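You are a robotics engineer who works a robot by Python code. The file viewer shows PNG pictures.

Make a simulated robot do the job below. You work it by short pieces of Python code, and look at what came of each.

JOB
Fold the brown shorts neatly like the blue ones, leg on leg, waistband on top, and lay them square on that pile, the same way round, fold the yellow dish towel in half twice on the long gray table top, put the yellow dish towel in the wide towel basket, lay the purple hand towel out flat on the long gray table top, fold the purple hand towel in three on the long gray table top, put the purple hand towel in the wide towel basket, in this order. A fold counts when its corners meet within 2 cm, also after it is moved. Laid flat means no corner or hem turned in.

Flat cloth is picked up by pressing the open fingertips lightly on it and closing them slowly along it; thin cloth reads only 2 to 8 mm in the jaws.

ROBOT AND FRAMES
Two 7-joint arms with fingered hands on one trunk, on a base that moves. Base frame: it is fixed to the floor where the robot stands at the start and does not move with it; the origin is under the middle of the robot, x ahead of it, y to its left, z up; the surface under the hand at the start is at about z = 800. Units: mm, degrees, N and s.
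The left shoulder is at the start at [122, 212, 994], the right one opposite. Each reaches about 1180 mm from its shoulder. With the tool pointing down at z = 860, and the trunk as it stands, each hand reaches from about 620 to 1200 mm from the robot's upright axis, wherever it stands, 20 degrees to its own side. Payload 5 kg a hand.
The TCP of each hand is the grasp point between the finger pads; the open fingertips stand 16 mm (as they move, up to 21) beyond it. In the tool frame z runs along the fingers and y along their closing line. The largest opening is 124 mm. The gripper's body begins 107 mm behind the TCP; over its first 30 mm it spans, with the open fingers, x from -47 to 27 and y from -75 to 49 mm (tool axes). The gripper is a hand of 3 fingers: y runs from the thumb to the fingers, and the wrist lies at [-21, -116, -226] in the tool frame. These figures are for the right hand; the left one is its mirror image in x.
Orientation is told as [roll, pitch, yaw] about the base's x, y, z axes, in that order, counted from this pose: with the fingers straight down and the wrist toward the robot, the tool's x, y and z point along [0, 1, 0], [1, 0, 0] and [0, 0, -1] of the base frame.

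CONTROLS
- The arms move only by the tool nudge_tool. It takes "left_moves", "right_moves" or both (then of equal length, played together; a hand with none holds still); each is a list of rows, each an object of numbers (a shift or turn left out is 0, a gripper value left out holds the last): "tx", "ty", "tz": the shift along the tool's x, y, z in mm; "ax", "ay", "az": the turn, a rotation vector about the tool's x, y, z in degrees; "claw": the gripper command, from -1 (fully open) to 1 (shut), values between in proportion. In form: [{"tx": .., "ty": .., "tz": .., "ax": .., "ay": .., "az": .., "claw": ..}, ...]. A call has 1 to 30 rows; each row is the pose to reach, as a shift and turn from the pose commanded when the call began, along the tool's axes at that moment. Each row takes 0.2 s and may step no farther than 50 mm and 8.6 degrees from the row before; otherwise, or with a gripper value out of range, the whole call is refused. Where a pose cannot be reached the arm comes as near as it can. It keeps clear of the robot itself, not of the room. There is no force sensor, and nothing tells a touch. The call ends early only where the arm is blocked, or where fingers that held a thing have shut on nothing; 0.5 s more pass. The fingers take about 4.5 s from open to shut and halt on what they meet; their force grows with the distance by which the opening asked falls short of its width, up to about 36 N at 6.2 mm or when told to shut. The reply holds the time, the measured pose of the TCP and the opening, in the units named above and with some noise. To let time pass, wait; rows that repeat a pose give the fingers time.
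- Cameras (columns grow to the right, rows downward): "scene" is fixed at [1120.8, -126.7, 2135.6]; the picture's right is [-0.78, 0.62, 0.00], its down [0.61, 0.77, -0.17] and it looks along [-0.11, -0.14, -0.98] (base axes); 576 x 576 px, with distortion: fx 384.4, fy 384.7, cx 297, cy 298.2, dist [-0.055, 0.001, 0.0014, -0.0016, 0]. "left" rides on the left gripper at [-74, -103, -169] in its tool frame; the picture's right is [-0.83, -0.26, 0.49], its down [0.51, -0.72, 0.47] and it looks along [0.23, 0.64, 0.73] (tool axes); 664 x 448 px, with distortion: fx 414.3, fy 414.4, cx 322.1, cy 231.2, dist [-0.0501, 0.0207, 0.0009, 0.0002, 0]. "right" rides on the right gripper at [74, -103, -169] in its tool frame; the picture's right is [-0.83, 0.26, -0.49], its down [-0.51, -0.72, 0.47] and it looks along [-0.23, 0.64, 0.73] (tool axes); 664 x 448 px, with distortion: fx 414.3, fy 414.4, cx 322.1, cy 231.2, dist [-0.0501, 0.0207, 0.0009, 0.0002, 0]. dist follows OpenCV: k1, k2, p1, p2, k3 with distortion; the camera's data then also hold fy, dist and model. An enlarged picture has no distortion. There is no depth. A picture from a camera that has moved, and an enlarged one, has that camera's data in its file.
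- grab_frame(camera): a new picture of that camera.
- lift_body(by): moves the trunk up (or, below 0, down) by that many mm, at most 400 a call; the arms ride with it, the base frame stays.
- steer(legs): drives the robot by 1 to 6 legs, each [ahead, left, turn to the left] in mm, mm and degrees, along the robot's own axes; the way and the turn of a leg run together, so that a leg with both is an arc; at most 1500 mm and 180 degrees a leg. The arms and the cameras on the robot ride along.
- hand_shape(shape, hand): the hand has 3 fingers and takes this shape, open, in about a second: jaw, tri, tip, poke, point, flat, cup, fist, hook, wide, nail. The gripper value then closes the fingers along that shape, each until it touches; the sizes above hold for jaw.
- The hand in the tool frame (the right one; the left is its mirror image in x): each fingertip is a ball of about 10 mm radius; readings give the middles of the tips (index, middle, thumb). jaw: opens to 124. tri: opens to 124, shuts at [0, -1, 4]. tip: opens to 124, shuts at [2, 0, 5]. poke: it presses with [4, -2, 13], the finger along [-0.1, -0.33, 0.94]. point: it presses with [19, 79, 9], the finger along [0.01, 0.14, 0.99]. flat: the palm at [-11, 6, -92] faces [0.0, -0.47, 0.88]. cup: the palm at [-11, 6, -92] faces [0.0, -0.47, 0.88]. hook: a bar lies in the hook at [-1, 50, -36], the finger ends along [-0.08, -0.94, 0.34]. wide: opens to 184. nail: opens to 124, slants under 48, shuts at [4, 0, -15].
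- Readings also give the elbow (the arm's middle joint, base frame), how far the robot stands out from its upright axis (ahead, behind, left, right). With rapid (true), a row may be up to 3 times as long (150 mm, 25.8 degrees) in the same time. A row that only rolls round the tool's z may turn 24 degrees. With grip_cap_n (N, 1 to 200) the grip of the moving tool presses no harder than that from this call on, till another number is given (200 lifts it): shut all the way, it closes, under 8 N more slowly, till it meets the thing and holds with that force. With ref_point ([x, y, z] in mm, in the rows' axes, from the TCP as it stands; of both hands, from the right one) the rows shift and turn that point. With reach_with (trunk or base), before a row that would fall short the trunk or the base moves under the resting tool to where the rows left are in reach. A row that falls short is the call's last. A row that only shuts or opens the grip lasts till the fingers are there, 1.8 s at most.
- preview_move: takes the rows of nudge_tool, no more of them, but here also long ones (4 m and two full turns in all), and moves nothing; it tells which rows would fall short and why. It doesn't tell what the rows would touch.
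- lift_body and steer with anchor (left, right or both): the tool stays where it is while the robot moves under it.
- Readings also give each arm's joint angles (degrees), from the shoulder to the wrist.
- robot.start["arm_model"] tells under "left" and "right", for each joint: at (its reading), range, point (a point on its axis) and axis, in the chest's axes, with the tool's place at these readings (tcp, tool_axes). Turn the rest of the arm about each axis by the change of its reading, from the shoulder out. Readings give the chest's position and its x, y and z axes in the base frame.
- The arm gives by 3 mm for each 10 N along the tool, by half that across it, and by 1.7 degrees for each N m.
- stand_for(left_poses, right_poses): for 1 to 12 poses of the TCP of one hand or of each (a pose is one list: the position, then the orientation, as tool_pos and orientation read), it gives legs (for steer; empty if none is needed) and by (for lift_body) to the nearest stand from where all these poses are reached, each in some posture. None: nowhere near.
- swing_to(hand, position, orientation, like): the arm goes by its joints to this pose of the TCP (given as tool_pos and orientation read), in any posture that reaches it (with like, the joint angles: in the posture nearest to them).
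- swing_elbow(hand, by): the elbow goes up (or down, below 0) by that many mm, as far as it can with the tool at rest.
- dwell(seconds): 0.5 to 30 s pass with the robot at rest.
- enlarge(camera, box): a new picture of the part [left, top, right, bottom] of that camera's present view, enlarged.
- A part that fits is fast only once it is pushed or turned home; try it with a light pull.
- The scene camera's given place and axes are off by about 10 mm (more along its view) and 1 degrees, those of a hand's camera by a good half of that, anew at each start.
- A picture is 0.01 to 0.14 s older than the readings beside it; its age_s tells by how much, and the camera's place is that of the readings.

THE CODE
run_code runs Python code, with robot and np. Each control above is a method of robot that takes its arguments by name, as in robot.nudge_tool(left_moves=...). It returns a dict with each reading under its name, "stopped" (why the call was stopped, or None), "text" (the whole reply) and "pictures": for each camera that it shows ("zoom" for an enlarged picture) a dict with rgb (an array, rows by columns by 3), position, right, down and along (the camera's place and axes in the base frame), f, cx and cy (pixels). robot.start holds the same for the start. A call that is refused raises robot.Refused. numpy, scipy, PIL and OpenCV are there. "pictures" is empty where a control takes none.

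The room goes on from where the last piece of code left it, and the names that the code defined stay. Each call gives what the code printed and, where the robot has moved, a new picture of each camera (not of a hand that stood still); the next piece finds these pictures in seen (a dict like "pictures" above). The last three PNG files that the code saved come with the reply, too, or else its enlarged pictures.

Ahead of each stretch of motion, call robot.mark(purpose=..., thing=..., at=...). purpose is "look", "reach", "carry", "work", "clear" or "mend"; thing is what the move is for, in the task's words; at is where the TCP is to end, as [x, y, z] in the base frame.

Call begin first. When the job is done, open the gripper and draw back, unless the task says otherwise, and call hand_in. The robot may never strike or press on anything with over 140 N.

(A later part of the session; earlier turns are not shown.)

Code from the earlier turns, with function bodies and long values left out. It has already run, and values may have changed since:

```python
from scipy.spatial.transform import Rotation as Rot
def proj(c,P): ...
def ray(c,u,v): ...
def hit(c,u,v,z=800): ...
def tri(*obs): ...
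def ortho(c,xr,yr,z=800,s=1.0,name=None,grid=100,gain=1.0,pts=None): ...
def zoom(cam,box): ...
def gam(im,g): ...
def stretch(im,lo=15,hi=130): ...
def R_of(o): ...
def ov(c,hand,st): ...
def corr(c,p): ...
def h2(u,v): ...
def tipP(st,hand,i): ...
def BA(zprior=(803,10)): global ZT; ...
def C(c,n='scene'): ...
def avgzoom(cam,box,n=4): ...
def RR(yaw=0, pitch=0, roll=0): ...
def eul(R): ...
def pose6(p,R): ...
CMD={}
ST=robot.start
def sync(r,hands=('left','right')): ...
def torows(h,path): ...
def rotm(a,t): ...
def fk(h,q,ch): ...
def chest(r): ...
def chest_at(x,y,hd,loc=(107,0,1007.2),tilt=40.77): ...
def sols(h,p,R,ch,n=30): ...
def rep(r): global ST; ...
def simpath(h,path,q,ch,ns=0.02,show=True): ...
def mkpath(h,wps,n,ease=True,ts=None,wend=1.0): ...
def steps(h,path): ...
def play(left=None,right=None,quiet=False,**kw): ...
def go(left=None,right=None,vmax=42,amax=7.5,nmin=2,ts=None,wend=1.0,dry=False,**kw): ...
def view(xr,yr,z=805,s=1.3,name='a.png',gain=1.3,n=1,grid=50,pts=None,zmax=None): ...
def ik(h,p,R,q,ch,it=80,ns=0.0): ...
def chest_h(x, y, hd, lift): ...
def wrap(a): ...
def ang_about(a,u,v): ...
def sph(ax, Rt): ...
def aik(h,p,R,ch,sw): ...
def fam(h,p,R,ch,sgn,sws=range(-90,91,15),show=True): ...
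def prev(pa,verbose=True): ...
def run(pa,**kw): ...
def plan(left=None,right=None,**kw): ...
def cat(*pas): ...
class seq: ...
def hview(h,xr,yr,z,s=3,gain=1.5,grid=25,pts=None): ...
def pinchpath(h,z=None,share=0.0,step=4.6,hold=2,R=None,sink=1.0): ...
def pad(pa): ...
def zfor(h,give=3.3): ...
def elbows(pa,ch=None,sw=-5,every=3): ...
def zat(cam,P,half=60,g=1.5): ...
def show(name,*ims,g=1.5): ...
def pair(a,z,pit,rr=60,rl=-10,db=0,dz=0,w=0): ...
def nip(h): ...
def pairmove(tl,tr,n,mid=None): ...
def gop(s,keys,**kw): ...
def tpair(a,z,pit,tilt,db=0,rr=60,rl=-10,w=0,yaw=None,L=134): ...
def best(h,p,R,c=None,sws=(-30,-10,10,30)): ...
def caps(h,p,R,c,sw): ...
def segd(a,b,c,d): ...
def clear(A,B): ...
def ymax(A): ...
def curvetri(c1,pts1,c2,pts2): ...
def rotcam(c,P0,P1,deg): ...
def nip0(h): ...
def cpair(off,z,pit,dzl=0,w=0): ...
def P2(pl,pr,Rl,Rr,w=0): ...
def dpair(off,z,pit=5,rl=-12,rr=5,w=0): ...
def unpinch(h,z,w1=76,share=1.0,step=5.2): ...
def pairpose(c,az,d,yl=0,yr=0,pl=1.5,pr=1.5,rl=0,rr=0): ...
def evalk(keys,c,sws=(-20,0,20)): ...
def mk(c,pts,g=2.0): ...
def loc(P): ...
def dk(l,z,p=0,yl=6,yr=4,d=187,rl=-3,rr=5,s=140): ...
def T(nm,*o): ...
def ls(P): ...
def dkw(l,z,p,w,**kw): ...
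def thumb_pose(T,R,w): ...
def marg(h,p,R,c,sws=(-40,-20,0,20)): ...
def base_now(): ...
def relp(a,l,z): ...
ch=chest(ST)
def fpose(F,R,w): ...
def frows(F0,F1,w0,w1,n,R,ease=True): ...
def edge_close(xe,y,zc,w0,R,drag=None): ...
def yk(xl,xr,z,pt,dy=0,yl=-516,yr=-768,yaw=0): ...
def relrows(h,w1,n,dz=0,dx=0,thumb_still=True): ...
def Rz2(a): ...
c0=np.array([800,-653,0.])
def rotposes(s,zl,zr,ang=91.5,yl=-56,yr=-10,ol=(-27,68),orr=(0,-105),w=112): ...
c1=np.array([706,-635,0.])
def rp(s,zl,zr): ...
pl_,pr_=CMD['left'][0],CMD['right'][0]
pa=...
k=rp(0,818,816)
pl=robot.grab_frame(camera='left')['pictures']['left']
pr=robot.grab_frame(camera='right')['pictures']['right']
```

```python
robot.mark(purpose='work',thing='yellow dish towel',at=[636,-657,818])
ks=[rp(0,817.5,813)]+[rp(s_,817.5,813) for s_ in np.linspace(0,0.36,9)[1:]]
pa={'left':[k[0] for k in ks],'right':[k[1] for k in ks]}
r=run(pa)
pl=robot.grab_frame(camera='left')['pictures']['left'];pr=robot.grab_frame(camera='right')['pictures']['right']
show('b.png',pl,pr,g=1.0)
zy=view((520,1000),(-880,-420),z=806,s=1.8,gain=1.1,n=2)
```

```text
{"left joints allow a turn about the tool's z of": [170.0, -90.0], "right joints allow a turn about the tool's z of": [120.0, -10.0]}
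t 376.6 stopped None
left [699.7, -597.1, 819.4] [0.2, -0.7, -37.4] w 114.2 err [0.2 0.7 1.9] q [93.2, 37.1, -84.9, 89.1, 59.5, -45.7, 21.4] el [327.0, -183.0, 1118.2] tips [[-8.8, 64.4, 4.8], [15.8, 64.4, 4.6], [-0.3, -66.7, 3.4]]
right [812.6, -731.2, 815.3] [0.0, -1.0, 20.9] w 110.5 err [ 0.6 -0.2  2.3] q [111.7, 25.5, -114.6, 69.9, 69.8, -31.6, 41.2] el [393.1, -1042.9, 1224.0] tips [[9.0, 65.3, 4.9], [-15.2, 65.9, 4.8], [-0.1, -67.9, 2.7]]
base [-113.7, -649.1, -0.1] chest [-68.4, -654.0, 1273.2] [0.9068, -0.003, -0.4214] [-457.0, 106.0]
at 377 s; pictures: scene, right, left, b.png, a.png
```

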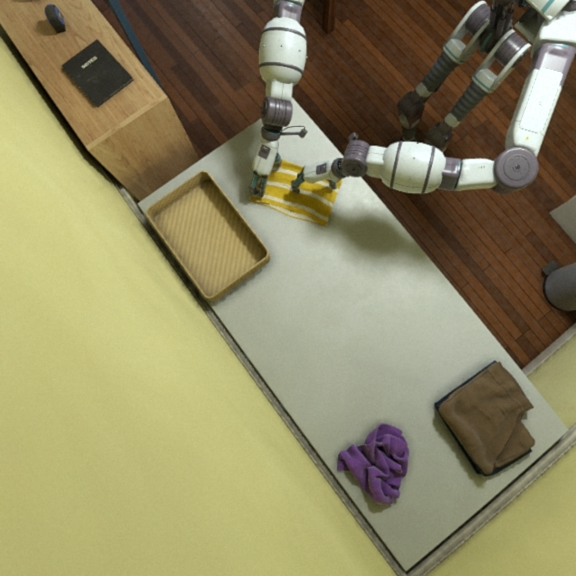

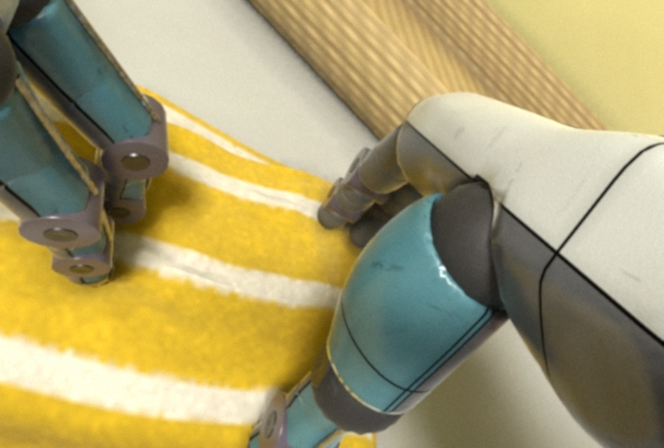

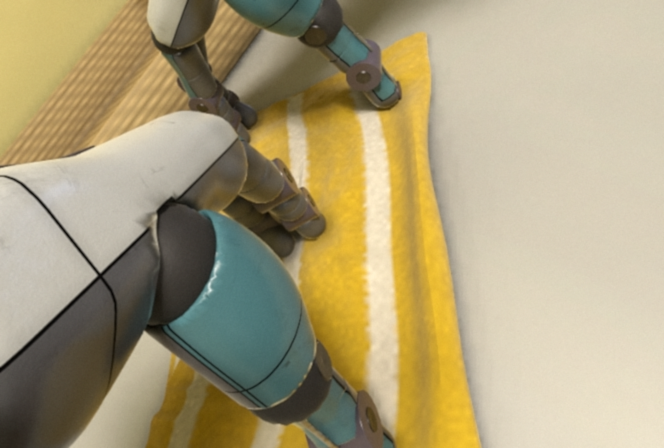

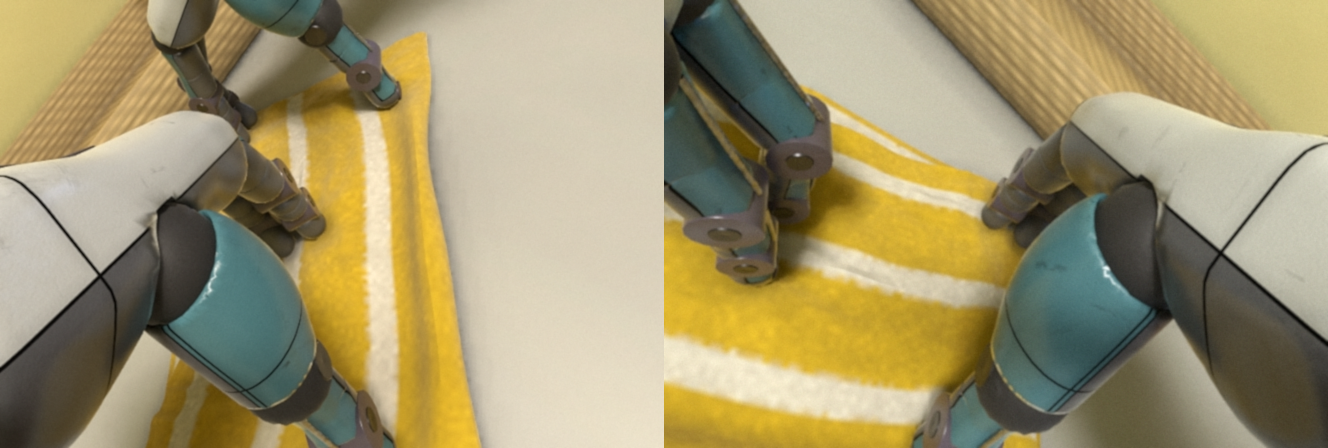

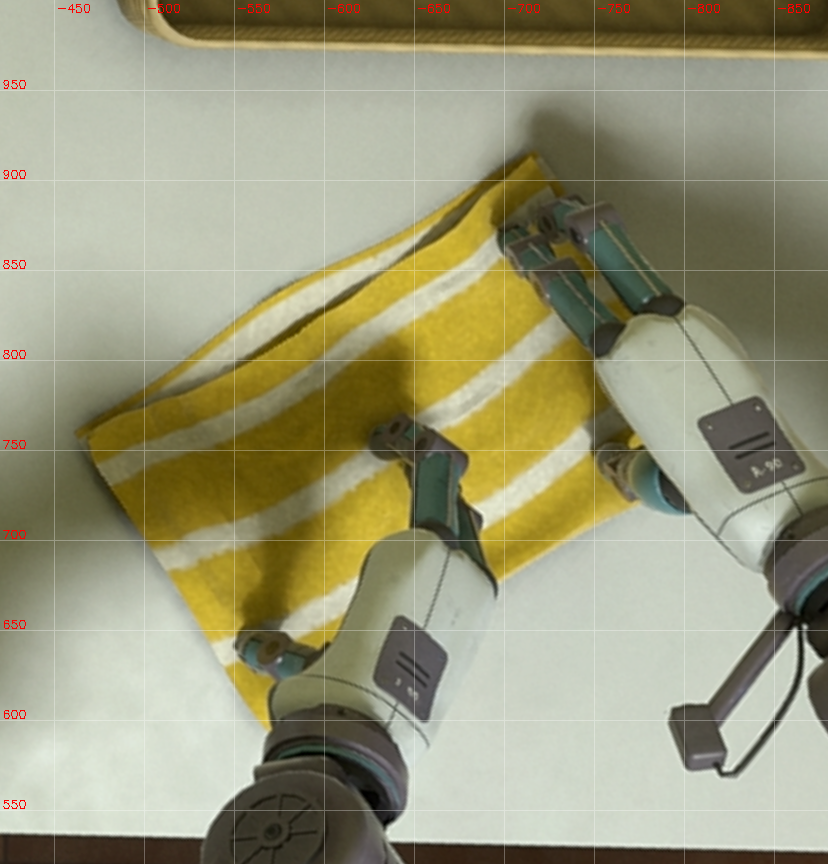

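```python
u=np.arange(1,15)/14;ss=0.36+0.64*(0.75*u+0.25*(3*u*u-2*u**3))
ks=[rp(s_,817.2-1.5*(s_-0.36),812.8) for s_ in ss]
pa={'left':[k[0] for k in ks],'right':[k[1] for k in ks]}
print(steps('left',pa['left']))
r=run(pa)
pl=robot.grab_frame(camera='left')['pictures']['left'];pr=robot.grab_frame(camera='right')['pictures']['right']
show('b.png',pl,pr,g=1.0)
zy=view((500,980),(-860,-420),z=806,s=1.8,gain=1.1,n=2)
```

```text
(np.float64(9.181051541092009), np.float64(4.6950437317784335))
{"left joints allow a turn about the tool's z of": [200.0, -20.0], "right joints allow a turn about the tool's z of": [40.0, -10.0], 'stopped in row 14 (left hand)': 'the held thing left the tool; the commanded pose is now the measured one'}
clock: 380.6
left_tool_pos: [636.7, -657.4, 818.9]
left_orientation: [-0.3, -0.3, 21.6]
left_grip_width: 113.8
left_shape: jaw
left_fingertips: [[-8.3, 66.9, 4.9], [16.3, 66.6, 4.2], [-0.8, -67.0, 4.4]]
left_joint angles: [84.7, 24.9, -78.4, 98.6, 25.5, -92.6, 90.7]
left_elbow: [343.0, -273.9, 1044.9]
right_tool_pos: [809.7, -632.7, 815.5]
right_orientation: [-0.2, -0.9, 79.5]
right_grip_width: 106.7
right_shape: jaw
right_fingertips: [[8.9, 62.9, 4.5], [-15.9, 62.3, 4.6], [-0.2, -66.0, 2.9]]
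right_joint angles: [99.6, 10.5, -87.9, 37.2, 116.4, -57.4, -66.4]
right_elbow: [410.0, -919.0, 1139.2]
left joints allow a turn about the tool's z of: [200.0, -20.0]
right joints allow a turn about the tool's z of: [40.0, -10.0]
trunk travel left (down, up): [-457.0, 106.0]
robot x, y, heading: [-113.7, -649.1, -0.1]
stands out: [980.0, 260.0, 460.0, 340.0]
chest position: [-68.0, -653.9, 1273.0]
chest axes: [[0.9067, -0.0029, -0.4219], [0.0032, 1.0, 0.0], [0.4219, -0.0014, 0.9067]]
stopped in row 14 (left hand): the held thing left the tool; the commanded pose is now the measured one
t 380.6 stopped stopped in row 14 (left hand): the held thing left the tool; the commanded pose is now the measured one
left [636.7, -657.4, 818.9] [-0.3, -0.3, 21.6] w 113.8 err [0.1 1.4 2.7] q [84.7, 24.9, -78.4, 98.6, 25.5, -92.6, 90.7] el [343.0, -273.9, 1044.9] tips [[-8.3, 66.9, 4.9], [16.3, 66.6, 4.2], [-0.8, -67.0, 4.4]]
right [809.7, -632.7, 815.5] [-0.2, -0.9, 79.5] w 106.7 err [ 0.7 -0.4  2.7] q [99.6, 10.5, -87.9, 37.2, 116.4, -57.4, -66.4] el [410.0, -919.0, 1139.2] tips [[8.9, 62.9, 4.5], [-15.9, 62.3, 4.6], [-0.2, -66.0, 2.9]]
base [-113.7, -649.1, -0.1] chest [-68.0, -653.9, 1273.0] [0.9067, -0.0029, -0.4219] [-457.0, 106.0]
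Traceback (most recent call last):
  File "code131", line 5, in <module>
    r=run(pa)
  File "code23", line 12, in run
    sync(r,list(pa));raise RuntimeError('stopped: '+r['text'][:400])
                     ^^^^^^^^^^^^^^^^^^^^^^^^^^^^^^^^^^^^^^^^^^^^^^^
RuntimeError: stopped: clock: 380.6
left_tool_pos: [636.7, -657.4, 818.9]
left_orientation: [-0.3, -0.3, 21.6]
left_grip_width: 113.8
left_shape: jaw
left_fingertips: [[-8.3, 66.9, 4.9], [16.3, 66.6, 4.2], [-0.8, -67.0, 4.4]]
left_joint angles: [84.7, 24.9, -78.4, 98.6, 25.5, -92.6, 90.7]
left_elbow: [343.0, -273.9, 1044.9]
right_tool_pos: [809.7, -632.7, 815.5]
right_orientation: [-0.2, -0.9, 79.5]
right_grip_width: 10
at 381 s; pictures: scene, right, left
```

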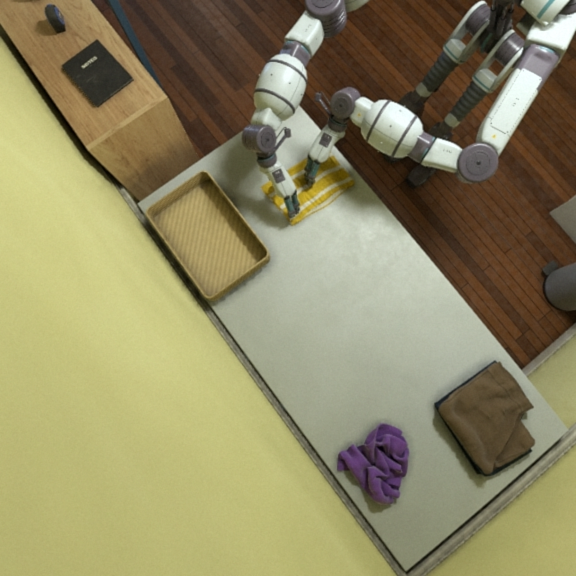

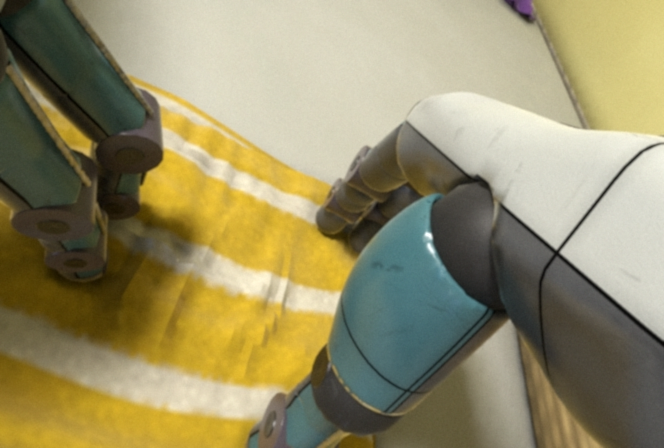

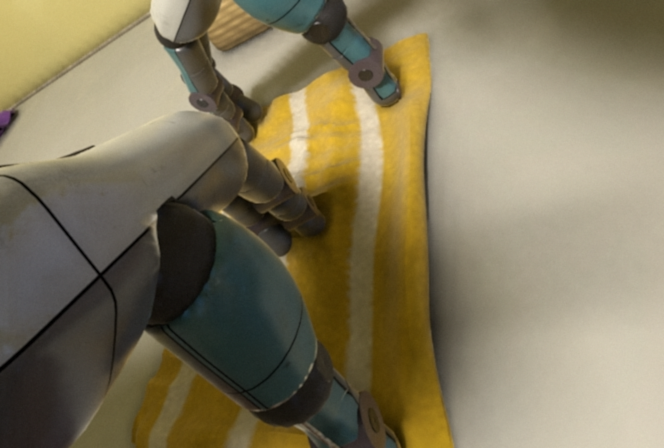

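```python
robot.mark(purpose='reach',thing='yellow dish towel',at=[530,-562,840])
Rl=RR(-12,50);Rr=RR(12,50)
kl=fpose([562,-566,872],Rl,80);kr=fpose([562,-720,872],Rr,80)
pl_,pr_=CMD['left'][0],CMD['right'][0]
pa=plan(left=[(pl_+[0,4,32],RR(19,3),110),(np.array([585,-590,880.]),RR(0,28),95),kl],right=[(pr_+[-2,-4,36],RR(76,3),108),(np.array([690,-730,890.]),RR(42,22),95),kr],ts=[0.14,0.55,1])
print([int(clear(caps('left',a[0],a[1],ch,-5),caps('right',c[0],c[1],ch,5))) for a,c in zip(pa['left'],pa['right'])])
r=run(pa)
zy=view((500,920),(-800,-480),z=806,s=2.2,gain=1.1,n=4)
```

```text
[34, 43, 52, 51, 56, 71, 91, 100, 105, 103, 101, 95, 87, 80, 74, 69, 65]
{"left joints allow a turn about the tool's z of": [110.0, -180.0], "right joints allow a turn about the tool's z of": [190.0, -120.0]}
t 385.1 stopped None
left [526.6, -558.9, 835.6] [0.3, -50.1, -12.1] w 81.1 err [-0.4 -0.3 -1.2] q [72.3, 52.5, -96.1, 122.6, -49.3, -67.2, 107.1] el [184.8, -85.1, 1045.0] tips [[-9.2, 49.3, 5.1], [15.1, 49.4, 5.1], [-0.1, -51.6, 4.1]]
right [527.0, -726.9, 835.5] [-0.3, -50.2, 12.3] w 80.5 err [ 0.   0.5 -1.3] q [40.8, 44.6, -58.4, 122.1, -50.6, -50.2, 87.7] el [64.9, -1180.1, 921.8] tips [[7.6, 50.8, 4.8], [-14.6, 50.4, 4.6], [0.1, -50.7, 3.4]]
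base [-113.6, -649.1, -0.1] chest [-67.7, -653.9, 1273.3] [0.9067, -0.003, -0.4217] [-457.0, 106.0]
at 385 s; pictures: scene, right, left, a.png
```

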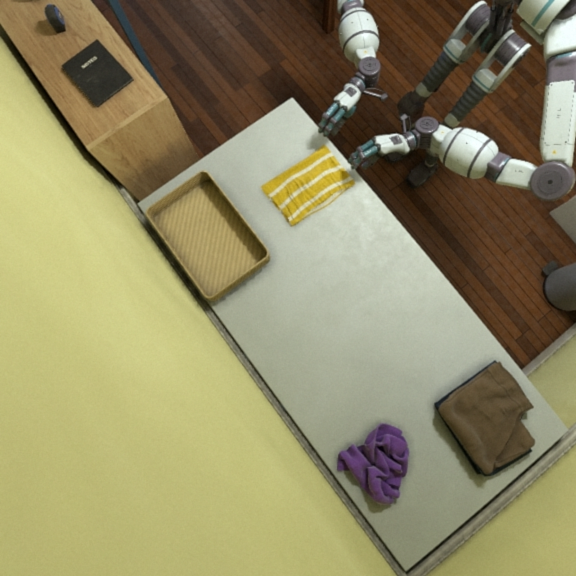

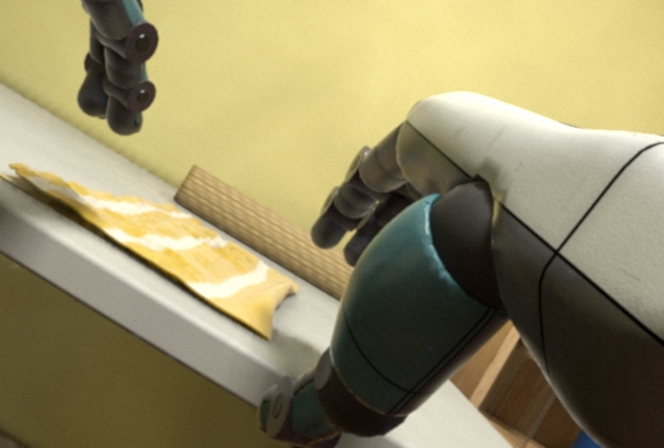

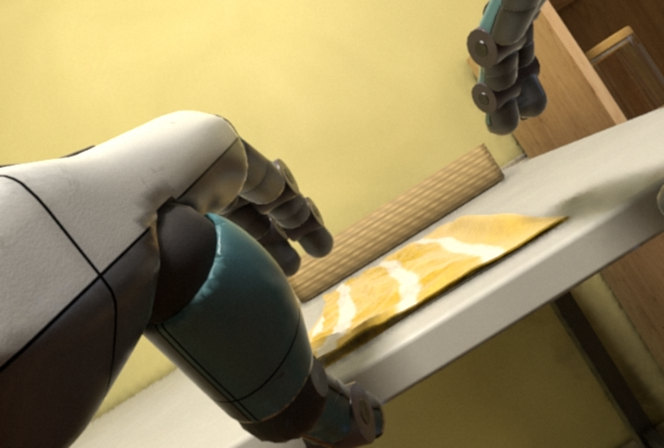

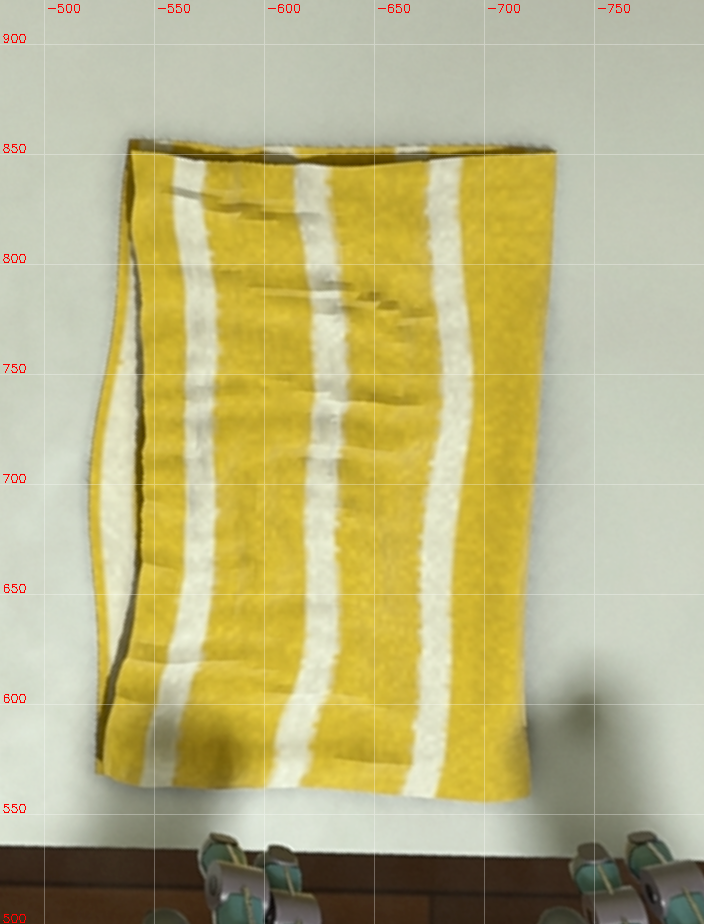

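```python
Rl=RR(-12,42);Rr=RR(12,42)
pa=plan(left=[fpose([594,-550,838],Rl,86),fpose([599,-547,818],Rl,86),fpose([599,-547,809],Rl,86)],right=[fpose([588,-694,838],Rr,86),fpose([593,-689,816],Rr,86),fpose([593,-689,807],Rr,86)],ts=[0.45,0.8,1],nmin=7)
print([np.round(k[0]+k[1]@np.array([0,-53.5,3.5])) for k in pa['left']])
r=run(pa)
print([np.round([tipP(ST,h,i) for i in range(3)],1) for h in ('left','right')])
zy=view((480,700),(-780,-480),z=808,s=3,gain=1.1,n=2)
```

```text
[array([ 502., -547.,  788.]), array([ 510., -540.,  779.]), array([ 515., -534.,  770.]), array([ 519., -532.,  759.]), array([ 521., -530.,  750.]), array([ 521., -530.,  743.]), array([ 521., -530.,  739.])]
{"left joints allow a turn about the tool's z of": [110.0, -140.0], "right joints allow a turn about the tool's z of": [190.0, -120.0]}
t 386.9 stopped None
left [557.2, -538.2, 778.4] [-0.1, -42.7, -11.8] w 87.8 err [-0.1 -0.1  1.3] q [73.1, 51.8, -95.9, 115.7, -42.5, -60.2, 108.6] el [190.9, -89.0, 1046.9] tips [[-8.8, 53.8, 4.6], [15.3, 53.7, 4.8], [-0.5, -53.4, 4.0]]
right [551.0, -697.1, 775.4] [-0.3, -42.5, 12.2] w 86.9 err [-0.3  0.8  0.3] q [44.3, 39.2, -61.0, 114.7, -41.8, -50.1, 82.5] el [95.0, -1144.0, 902.8] tips [[8.0, 53.8, 4.8], [-14.9, 53.4, 4.8], [-0.2, -54.1, 4.3]]
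base [-113.7, -649.1, -0.1] chest [-68.9, -653.9, 1273.9] [0.9073, -0.0029, -0.4204] [-457.0, 106.0]
[array([[ 597.1, -555.5,  811.5],
       [ 602.2, -532. ,  811.3],
       [ 521.3, -531.2,  739.2]]), array([[ 591.3, -680.2,  808.2],
       [ 595.8, -702.7,  808. ],
       [ 514.9, -705.1,  735.7]])]
at 387 s; pictures: scene, right, left, a.png
```

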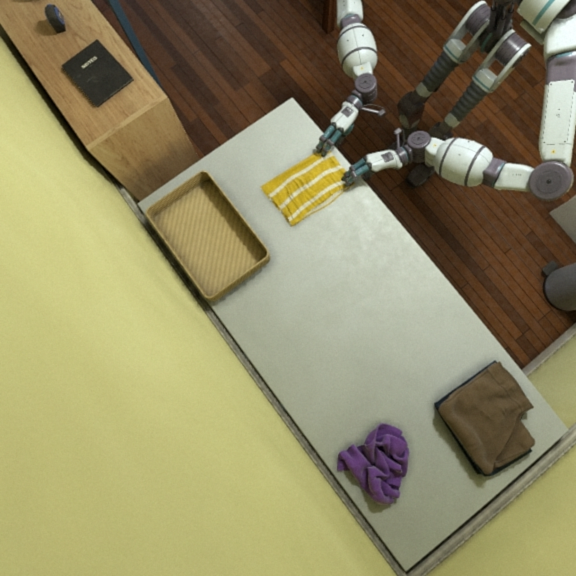

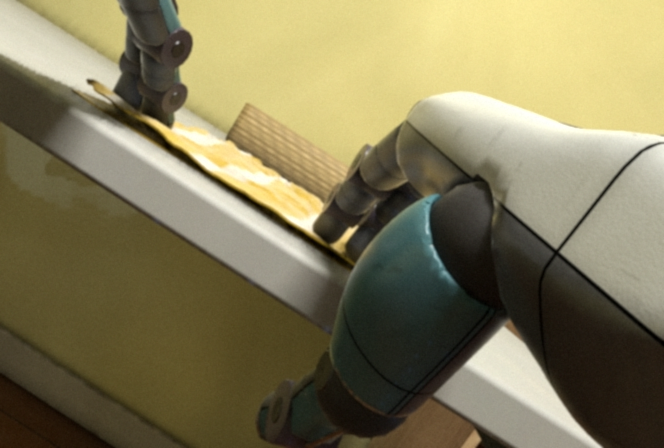

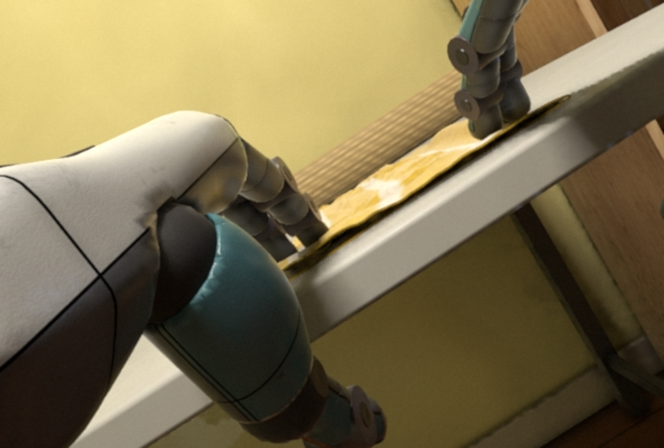

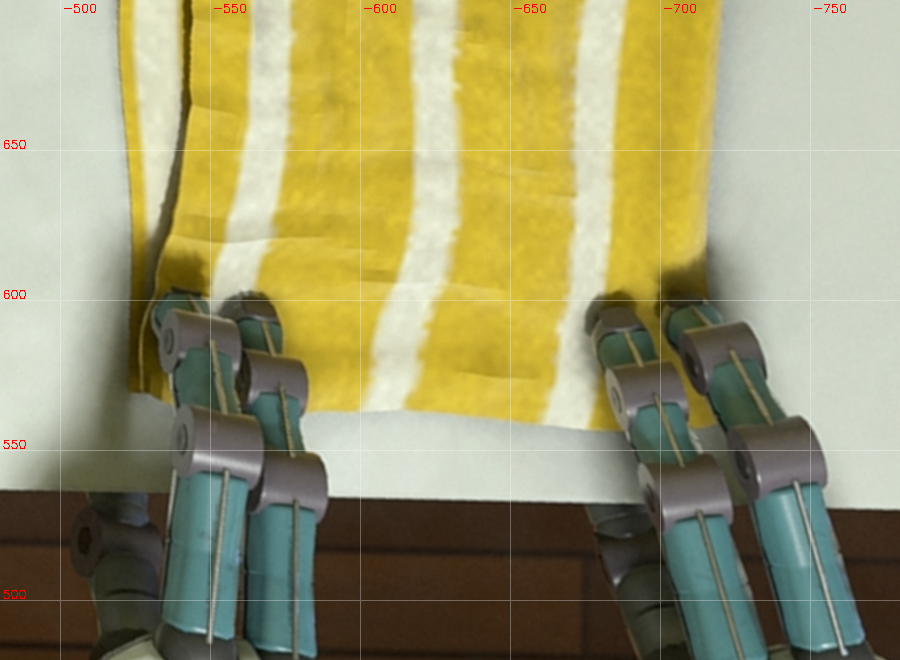

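```python
robot.mark(purpose='work',thing='yellow dish towel',at=[528,-545,810])
pa={'left':[fpose([599,-547,808],Rl,86)]+frows([599,-547,808],[542,-547,808],86,86,6,Rl),'right':[fpose([593,-689,804.5],Rr,86)]+frows([593,-689,804.5],[538,-689,804.5],86,86,6,Rr)}
r=run(pa)
print([np.round([tipP(ST,h,i) for i in range(3)],1) for h in ('left','right')])
a=zat('left',np.array([525,-547,800.]),half=90);b_=zat('right',np.array([520,-689,800.]),half=90);show('b.png',a,b_,g=1.1)
zy=view((470,880),(-780,-480),z=806,s=2.2,gain=1.1,n=2)
```

```text
{"left joints allow a turn about the tool's z of": [110.0, -180.0], "right joints allow a turn about the tool's z of": [190.0, -120.0]}
t 388.8 stopped None
left [501.4, -538.9, 778.6] [0.1, -42.8, -11.9] w 86.0 err [ 1.1 -0.8  2.5] q [70.1, 54.0, -97.5, 121.3, -45.9, -64.8, 107.7] el [168.9, -77.0, 1042.9] tips [[-9.1, 53.5, 5.4], [15.3, 53.0, 4.6], [0.5, -54.2, 4.7]]
right [497.3, -696.9, 775.8] [-0.1, -42.8, 12.1] w 86.2 err [1.  1.  3.2] q [39.7, 41.1, -61.7, 120.0, -46.1, -52.9, 83.3] el [62.1, -1156.9, 900.1] tips [[7.6, 52.3, 4.2], [-15.5, 53.5, 5.2], [-0.2, -54.1, 4.3]]
base [-113.7, -649.1, -0.1] chest [-68.8, -653.8, 1273.6] [0.9071, -0.0029, -0.4208] [-457.0, 106.0]
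[array([[ 541.5, -556.6,  811. ],
       [ 545.6, -532.6,  811.3],
       [ 465.7, -530.9,  738.3]]), array([[ 536. , -680.8,  808.2],
       [ 542.4, -703.1,  808.4],
       [ 461.4, -704.8,  735.9]])]
at 389 s; pictures: scene, right, left, b.png, a.png
```

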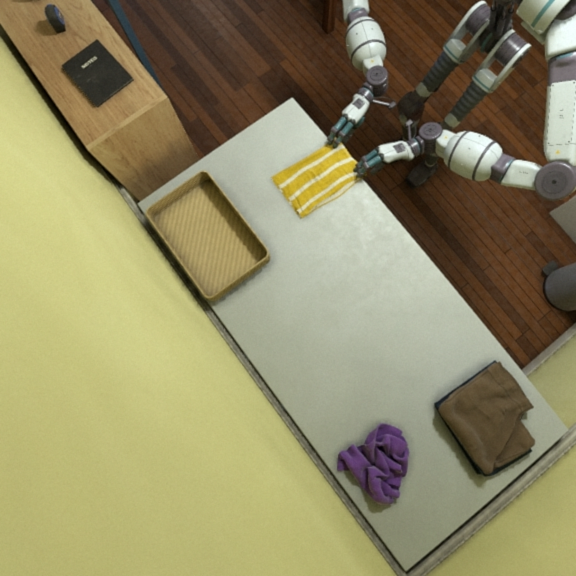

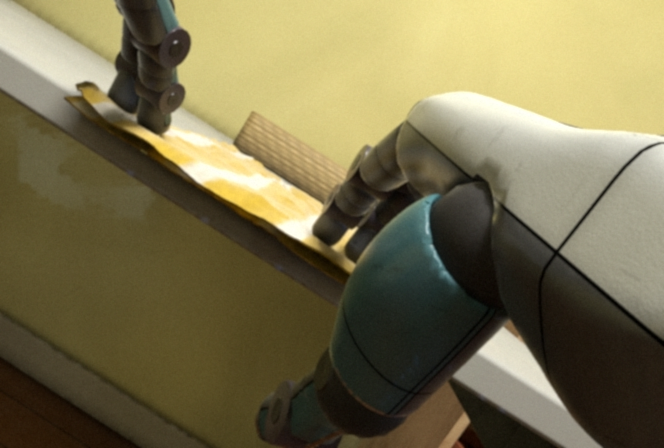

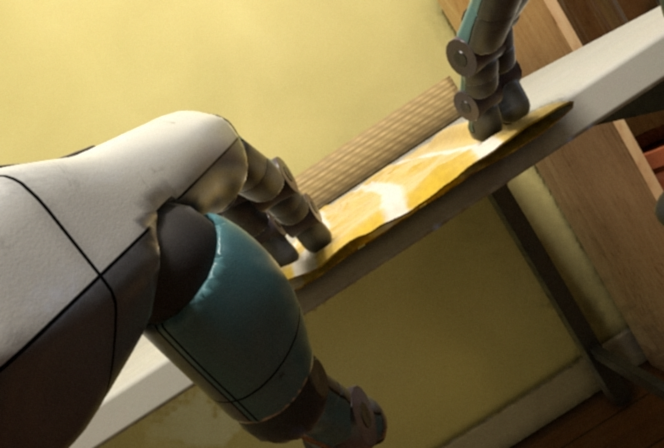

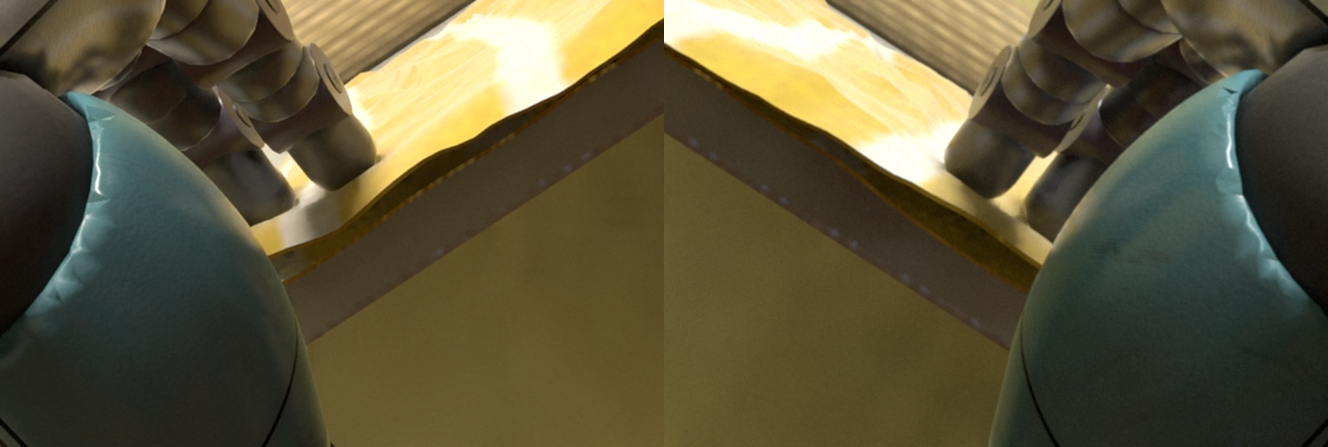

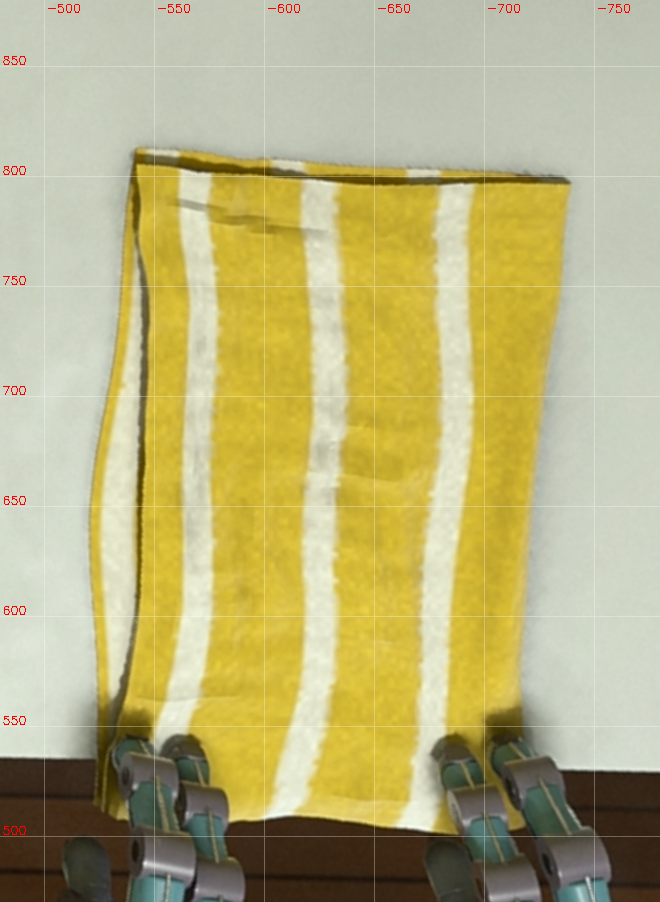

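```python
def edge_close2(xe,y,zc,w0,yaw,p0=42,p1=51):
    rows=[];ws=list(np.arange(w0-2,0,-5.3))+[0,0,0]
    for w in ws:
        dx=np.interp(w,[0,8,18,30,44,80],[0,4,9,10,6,4]);pt=np.interp(w,[30,w0],[p1,p0])
        rows.append(fpose([xe+dx,y,zc],RR(yaw,pt),max(w,0)))
    return rows
pa={'left':edge_close2(538,-547,816,86,-12),'right':edge_close2(535,-689,813,86,12)}
r=run(pa)
print([np.round([tipP(ST,h,i) for i in range(3)],1) for h in ('left','right')])
a=zat('left',np.array([525,-547,806.]),half=90);b_=zat('right',np.array([520,-689,806.]),half=90);show('b.png',a,b_,g=1.2)
zy=view((470,880),(-780,-480),z=806,s=2.2,gain=1.1,n=2)
```

```text
{"left joints allow a turn about the tool's z of": [110.0, -200.0], "right joints allow a turn about the tool's z of": [190.0, -130.0]}
t 393.3 stopped None
left [528.7, -545.4, 812.4] [-0.1, -51.5, -11.8] w 0.0 err [ 0.5 -0.5  1.2] q [71.0, 52.8, -97.1, 119.4, -53.8, -66.6, 111.7] el [178.1, -84.0, 1041.1] tips [[-9.3, 5.6, 6.0], [15.7, 5.2, 4.5], [0.2, -12.5, 5.8]]
right [525.2, -690.4, 807.6] [-0.3, -51.1, 12.2] w 0.0 err [ 0.   0.7 -0.6] q [39.9, 39.4, -60.0, 117.8, -55.8, -50.4, 88.7] el [66.1, -1145.2, 892.9] tips [[7.3, 7.5, 5.8], [-15.8, 8.3, 5.6], [0.4, -14.3, 5.4]]
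base [-113.6, -649.1, -0.1] chest [-68.3, -653.9, 1272.8] [0.9066, -0.003, -0.4219] [-457.0, 106.0]
[array([[ 534.8, -556.2,  813.1],
       [ 538.5, -531.4,  813.7],
       [ 525.6, -544.6,  799. ]]), array([[ 532.7, -681.3,  809.8],
       [ 537.8, -703.9,  810.6],
       [ 520.5, -691. ,  793.1]])]
at 394 s; pictures: scene, right, left, b.png, a.png
```

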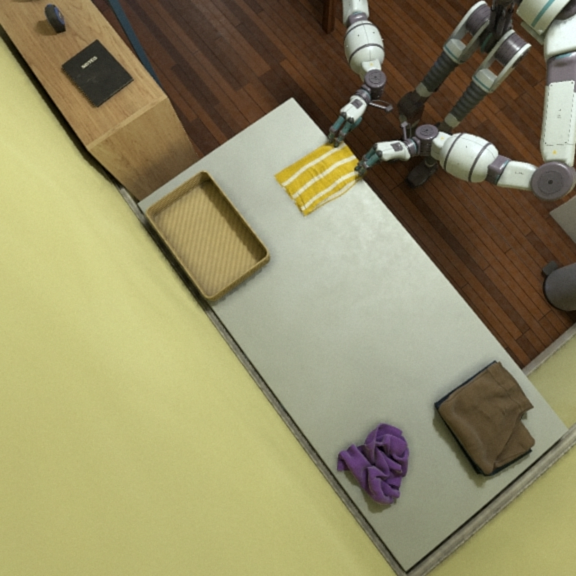

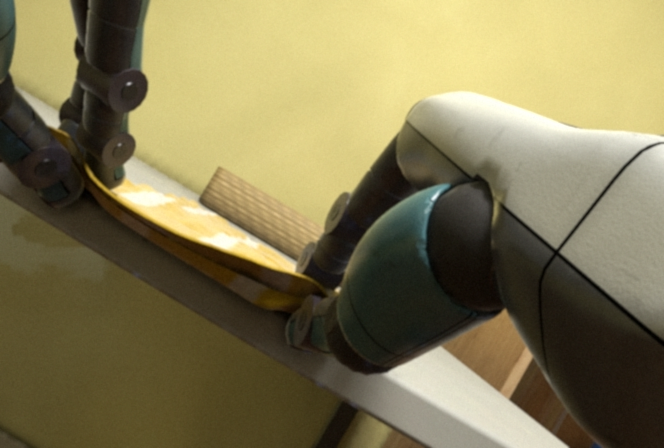

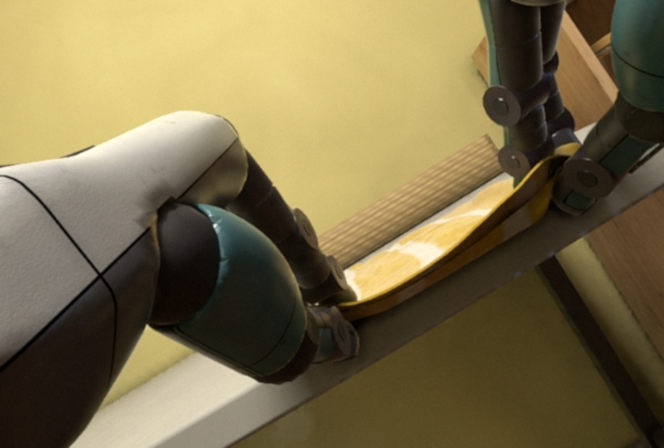

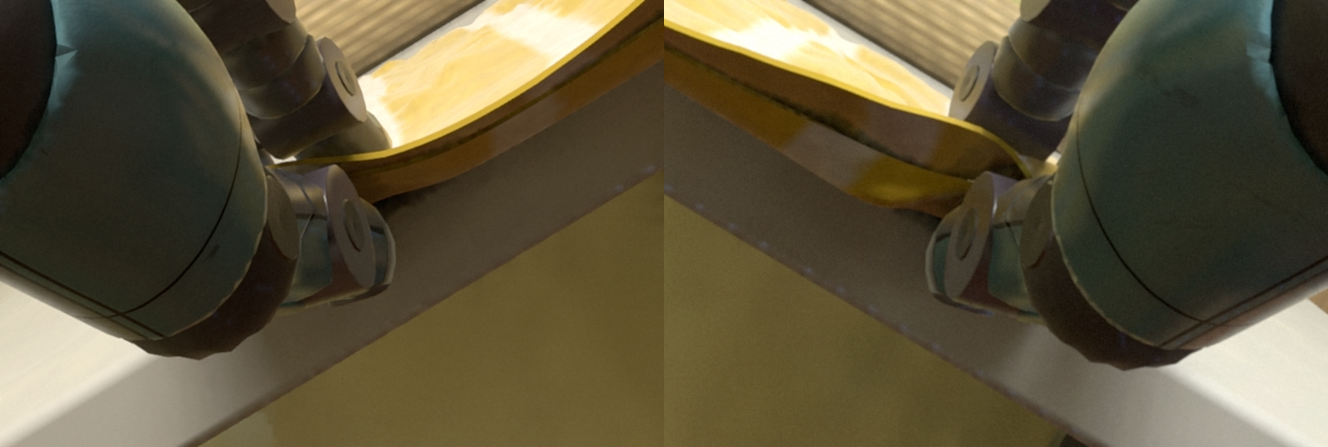

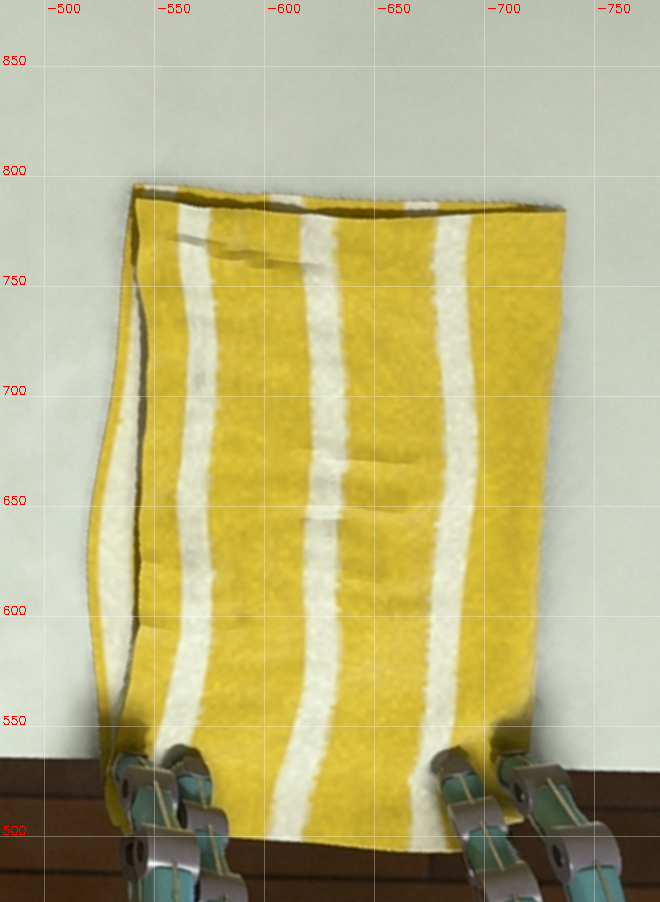

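```python
Rl0,Rr0=CMD['left'][1],CMD['right'][1];nl0,nr0=nip('left'),nip('right');print(nl0,nr0)
def Ry(d): return Rot.from_rotvec([0,np.radians(d),0]).as_matrix()
def yk2(xl,xr,z,pt,dy): return P2([xl,nl0[1]+dy,z],[xr,nr0[1]+dy,z-2.5],Ry(51-pt)@Rl0,Ry(51-pt)@Rr0)
ks=[yk2(542,538,836,46,0),yk2(585,579,880,30,-3),yk2(645,637,904,12,-7),yk2(703,693,888,-2,-12),yk2(740,729,852,-10,-14.5),yk2(750,738,838,-13,-15)]
print(evalk(ks,ch))
pa=gop(seq(),ks,vmax=28,amax=6).done()
r=run(pa)
pl=robot.grab_frame(camera='left')['pictures']['left'];pr=robot.grab_frame(camera='right')['pictures']['right']
show('b.png',pl,pr,g=1.0)
zy=view((560,880),(-800,-480),z=808,s=2.4,gain=1.1,n=2)
```

```text
[ 530.48 -545.4   809.36] [ 527.48 -690.6   806.36]
[(21, 22, 42, -5, -75), (20, 20, 43, -4, -74), (30, 31, 43, -30, -100), (47, 47, 43, -78, -148), (56, 54, 43, -122, -192), (56, 53, 43, -140, -210)]
{"left joints allow a turn about the tool's z of": [90.0, -120.0], "right joints allow a turn about the tool's z of": [120.0, -90.0]}
t 397.5 stopped None
left [750.7, -560.3, 840.4] [-11.0, 12.2, -7.5] w 0.0 err [ 0.  -0.4 -0.5] q [104.9, 33.3, -96.7, 76.8, 74.4, -51.0, 46.7] el [364.0, -211.0, 1186.0] tips [[-9.3, 5.6, 6.0], [14.4, 0.4, 2.5], [-0.7, -12.7, 5.2]]
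right [738.5, -705.4, 837.9] [10.9, 12.4, 7.7] w 0.0 err [-0.2  0.7 -0.5] q [81.2, 25.3, -57.2, 77.9, 50.4, -72.4, 38.7] el [329.9, -1043.9, 1033.0] tips [[9.6, 7.6, 7.0], [-15.1, 5.1, 2.9], [-1.3, -7.7, 2.7]]
base [-113.6, -649.1, -0.1] chest [-67.5, -653.8, 1272.5] [0.9062, -0.003, -0.4228] [-457.0, 106.0]
at 398 s; pictures: scene, right, left, b.png, a.png
```

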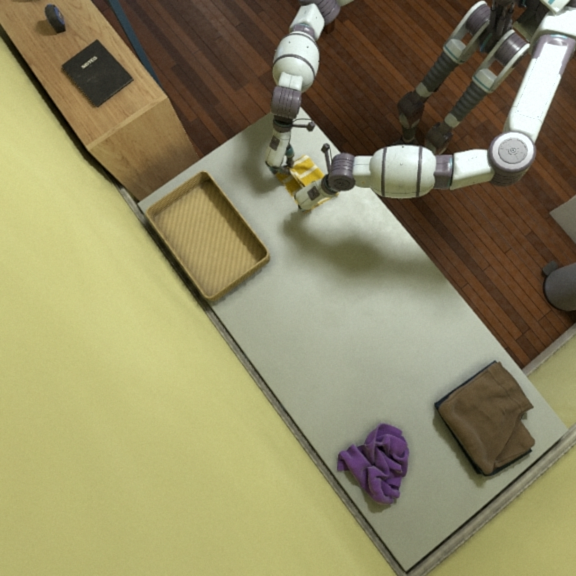

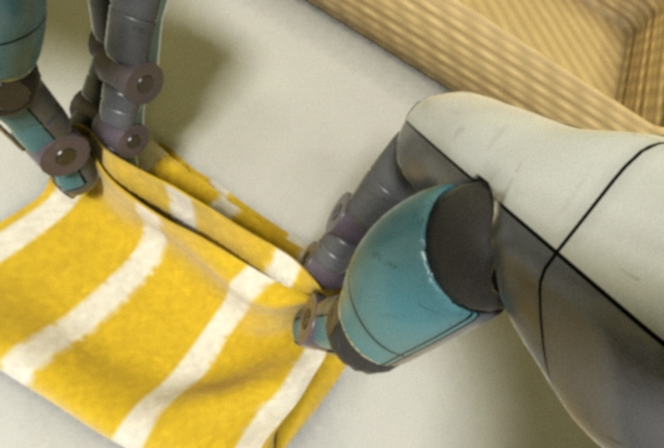

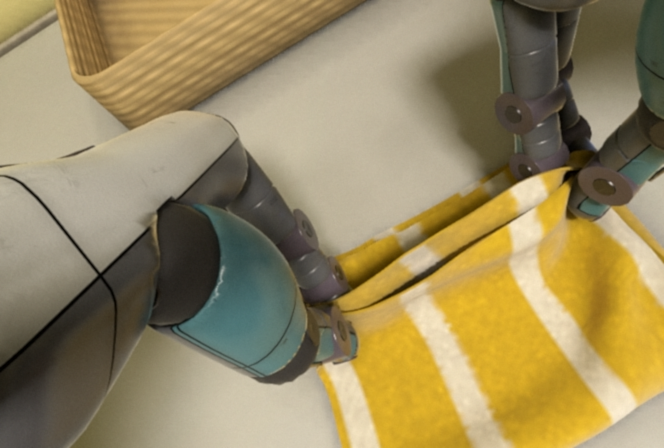

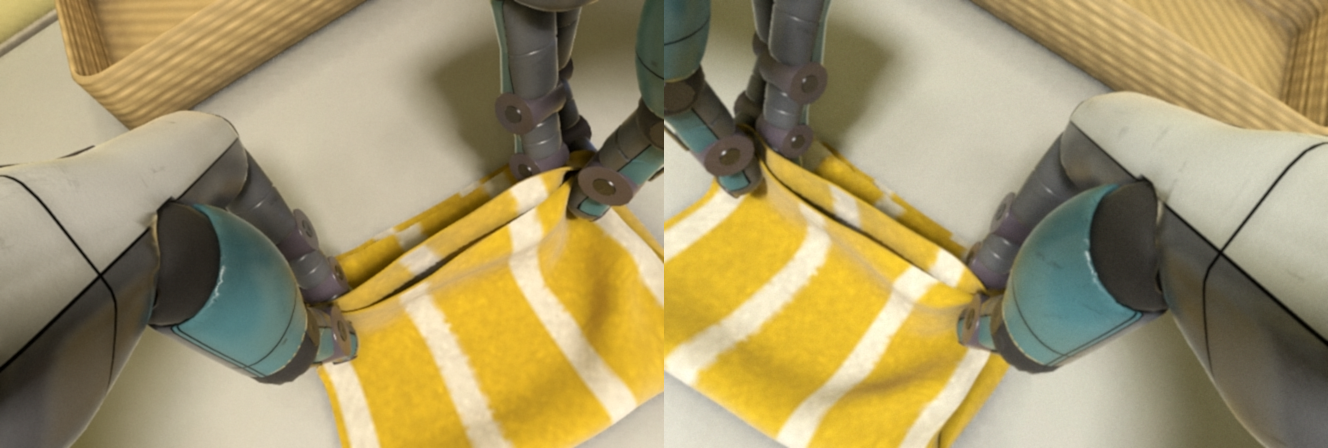

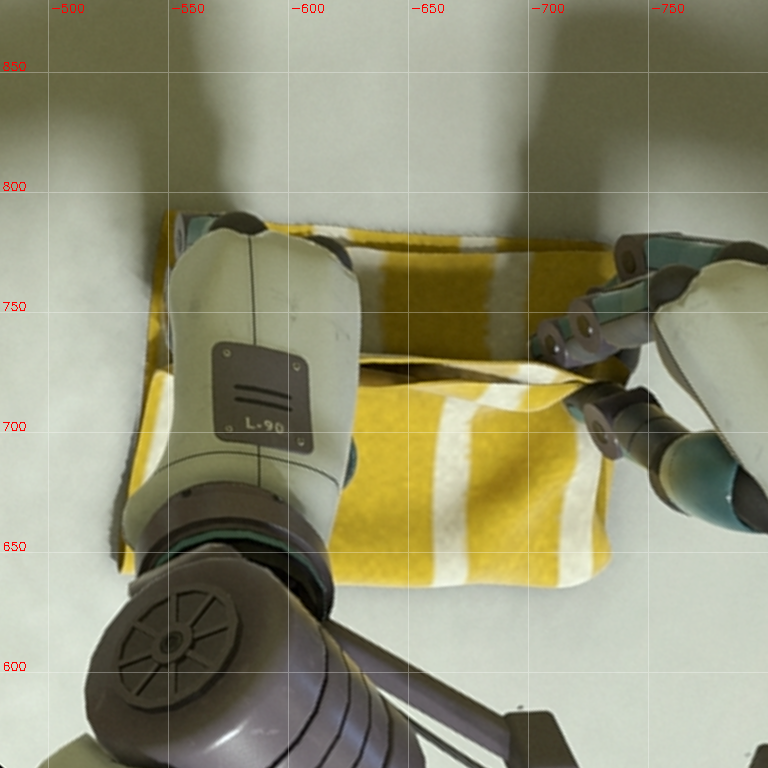

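```python
s=seq();gop(s,[yk2(753,736,826,-22,-22)],vmax=8,amax=3.5)
def relrows2(h,w1,n,dz=0):
    p,R,_=CMD[h];out=[]
    for i in range(1,n+1):
        w=w1*i/n;y=R[:,1].copy();y[2]=0
        out.append((p+y*w/2+np.array([0,0,max(0,-R[2,1])*w/2+dz*i/n]),R,w))
    return out
s.add({h:relrows2(h,42,8) for h in ('left','right')})
r=run(s.done())
print([np.round([tipP(ST,h,i) for i in range(3)],1) for h in ('left','right')])
pl=robot.grab_frame(camera='left')['pictures']['left'];pr=robot.grab_frame(camera='right')['pictures']['right']
show('b.png',pl,pr,g=1.0)
zy=view((560,880),(-800,-480),z=808,s=2.4,gain=1.1,n=2)
```

```text
{"left joints allow a turn about the tool's z of": [60.0, -80.0], "right joints allow a turn about the tool's z of": [90.0, -70.0]}
t 400.6 stopped None
left [773.4, -570.5, 835.7] [-12.2, 20.9, -7.8] w 37.9 err [-0.1 -0.8 -0.6] q [103.7, 26.1, -93.8, 62.5, 85.4, -58.4, 35.4] el [387.9, -265.0, 1175.9] tips [[-8.7, 29.3, 5.0], [15.9, 29.8, 5.3], [0.0, -31.0, 3.6]]
right [757.3, -709.8, 832.9] [12.2, 21.1, 8.0] w 39.8 err [ 0.8  0.5 -0.9] q [85.1, 20.7, -57.3, 65.3, 57.5, -76.5, 32.5] el [355.9, -1008.0, 1053.1] tips [[8.0, 29.8, 5.0], [-17.0, 29.4, 4.4], [-0.2, -31.4, 2.6]]
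base [-113.7, -649.1, -0.1] chest [-67.7, -653.8, 1273.4] [0.9067, -0.003, -0.4217] [-457.0, 106.0]
[array([[ 798.1, -583.5,  822.4],
       [ 799.9, -559.6,  817.1],
       [ 743.4, -567.2,  843.5]]), array([[ 782.5, -697.3,  819.2],
       [ 783.8, -721.9,  815. ],
       [ 727.3, -713.7,  841.8]])]
at 401 s; pictures: scene, right, left, b.png, a.png
```

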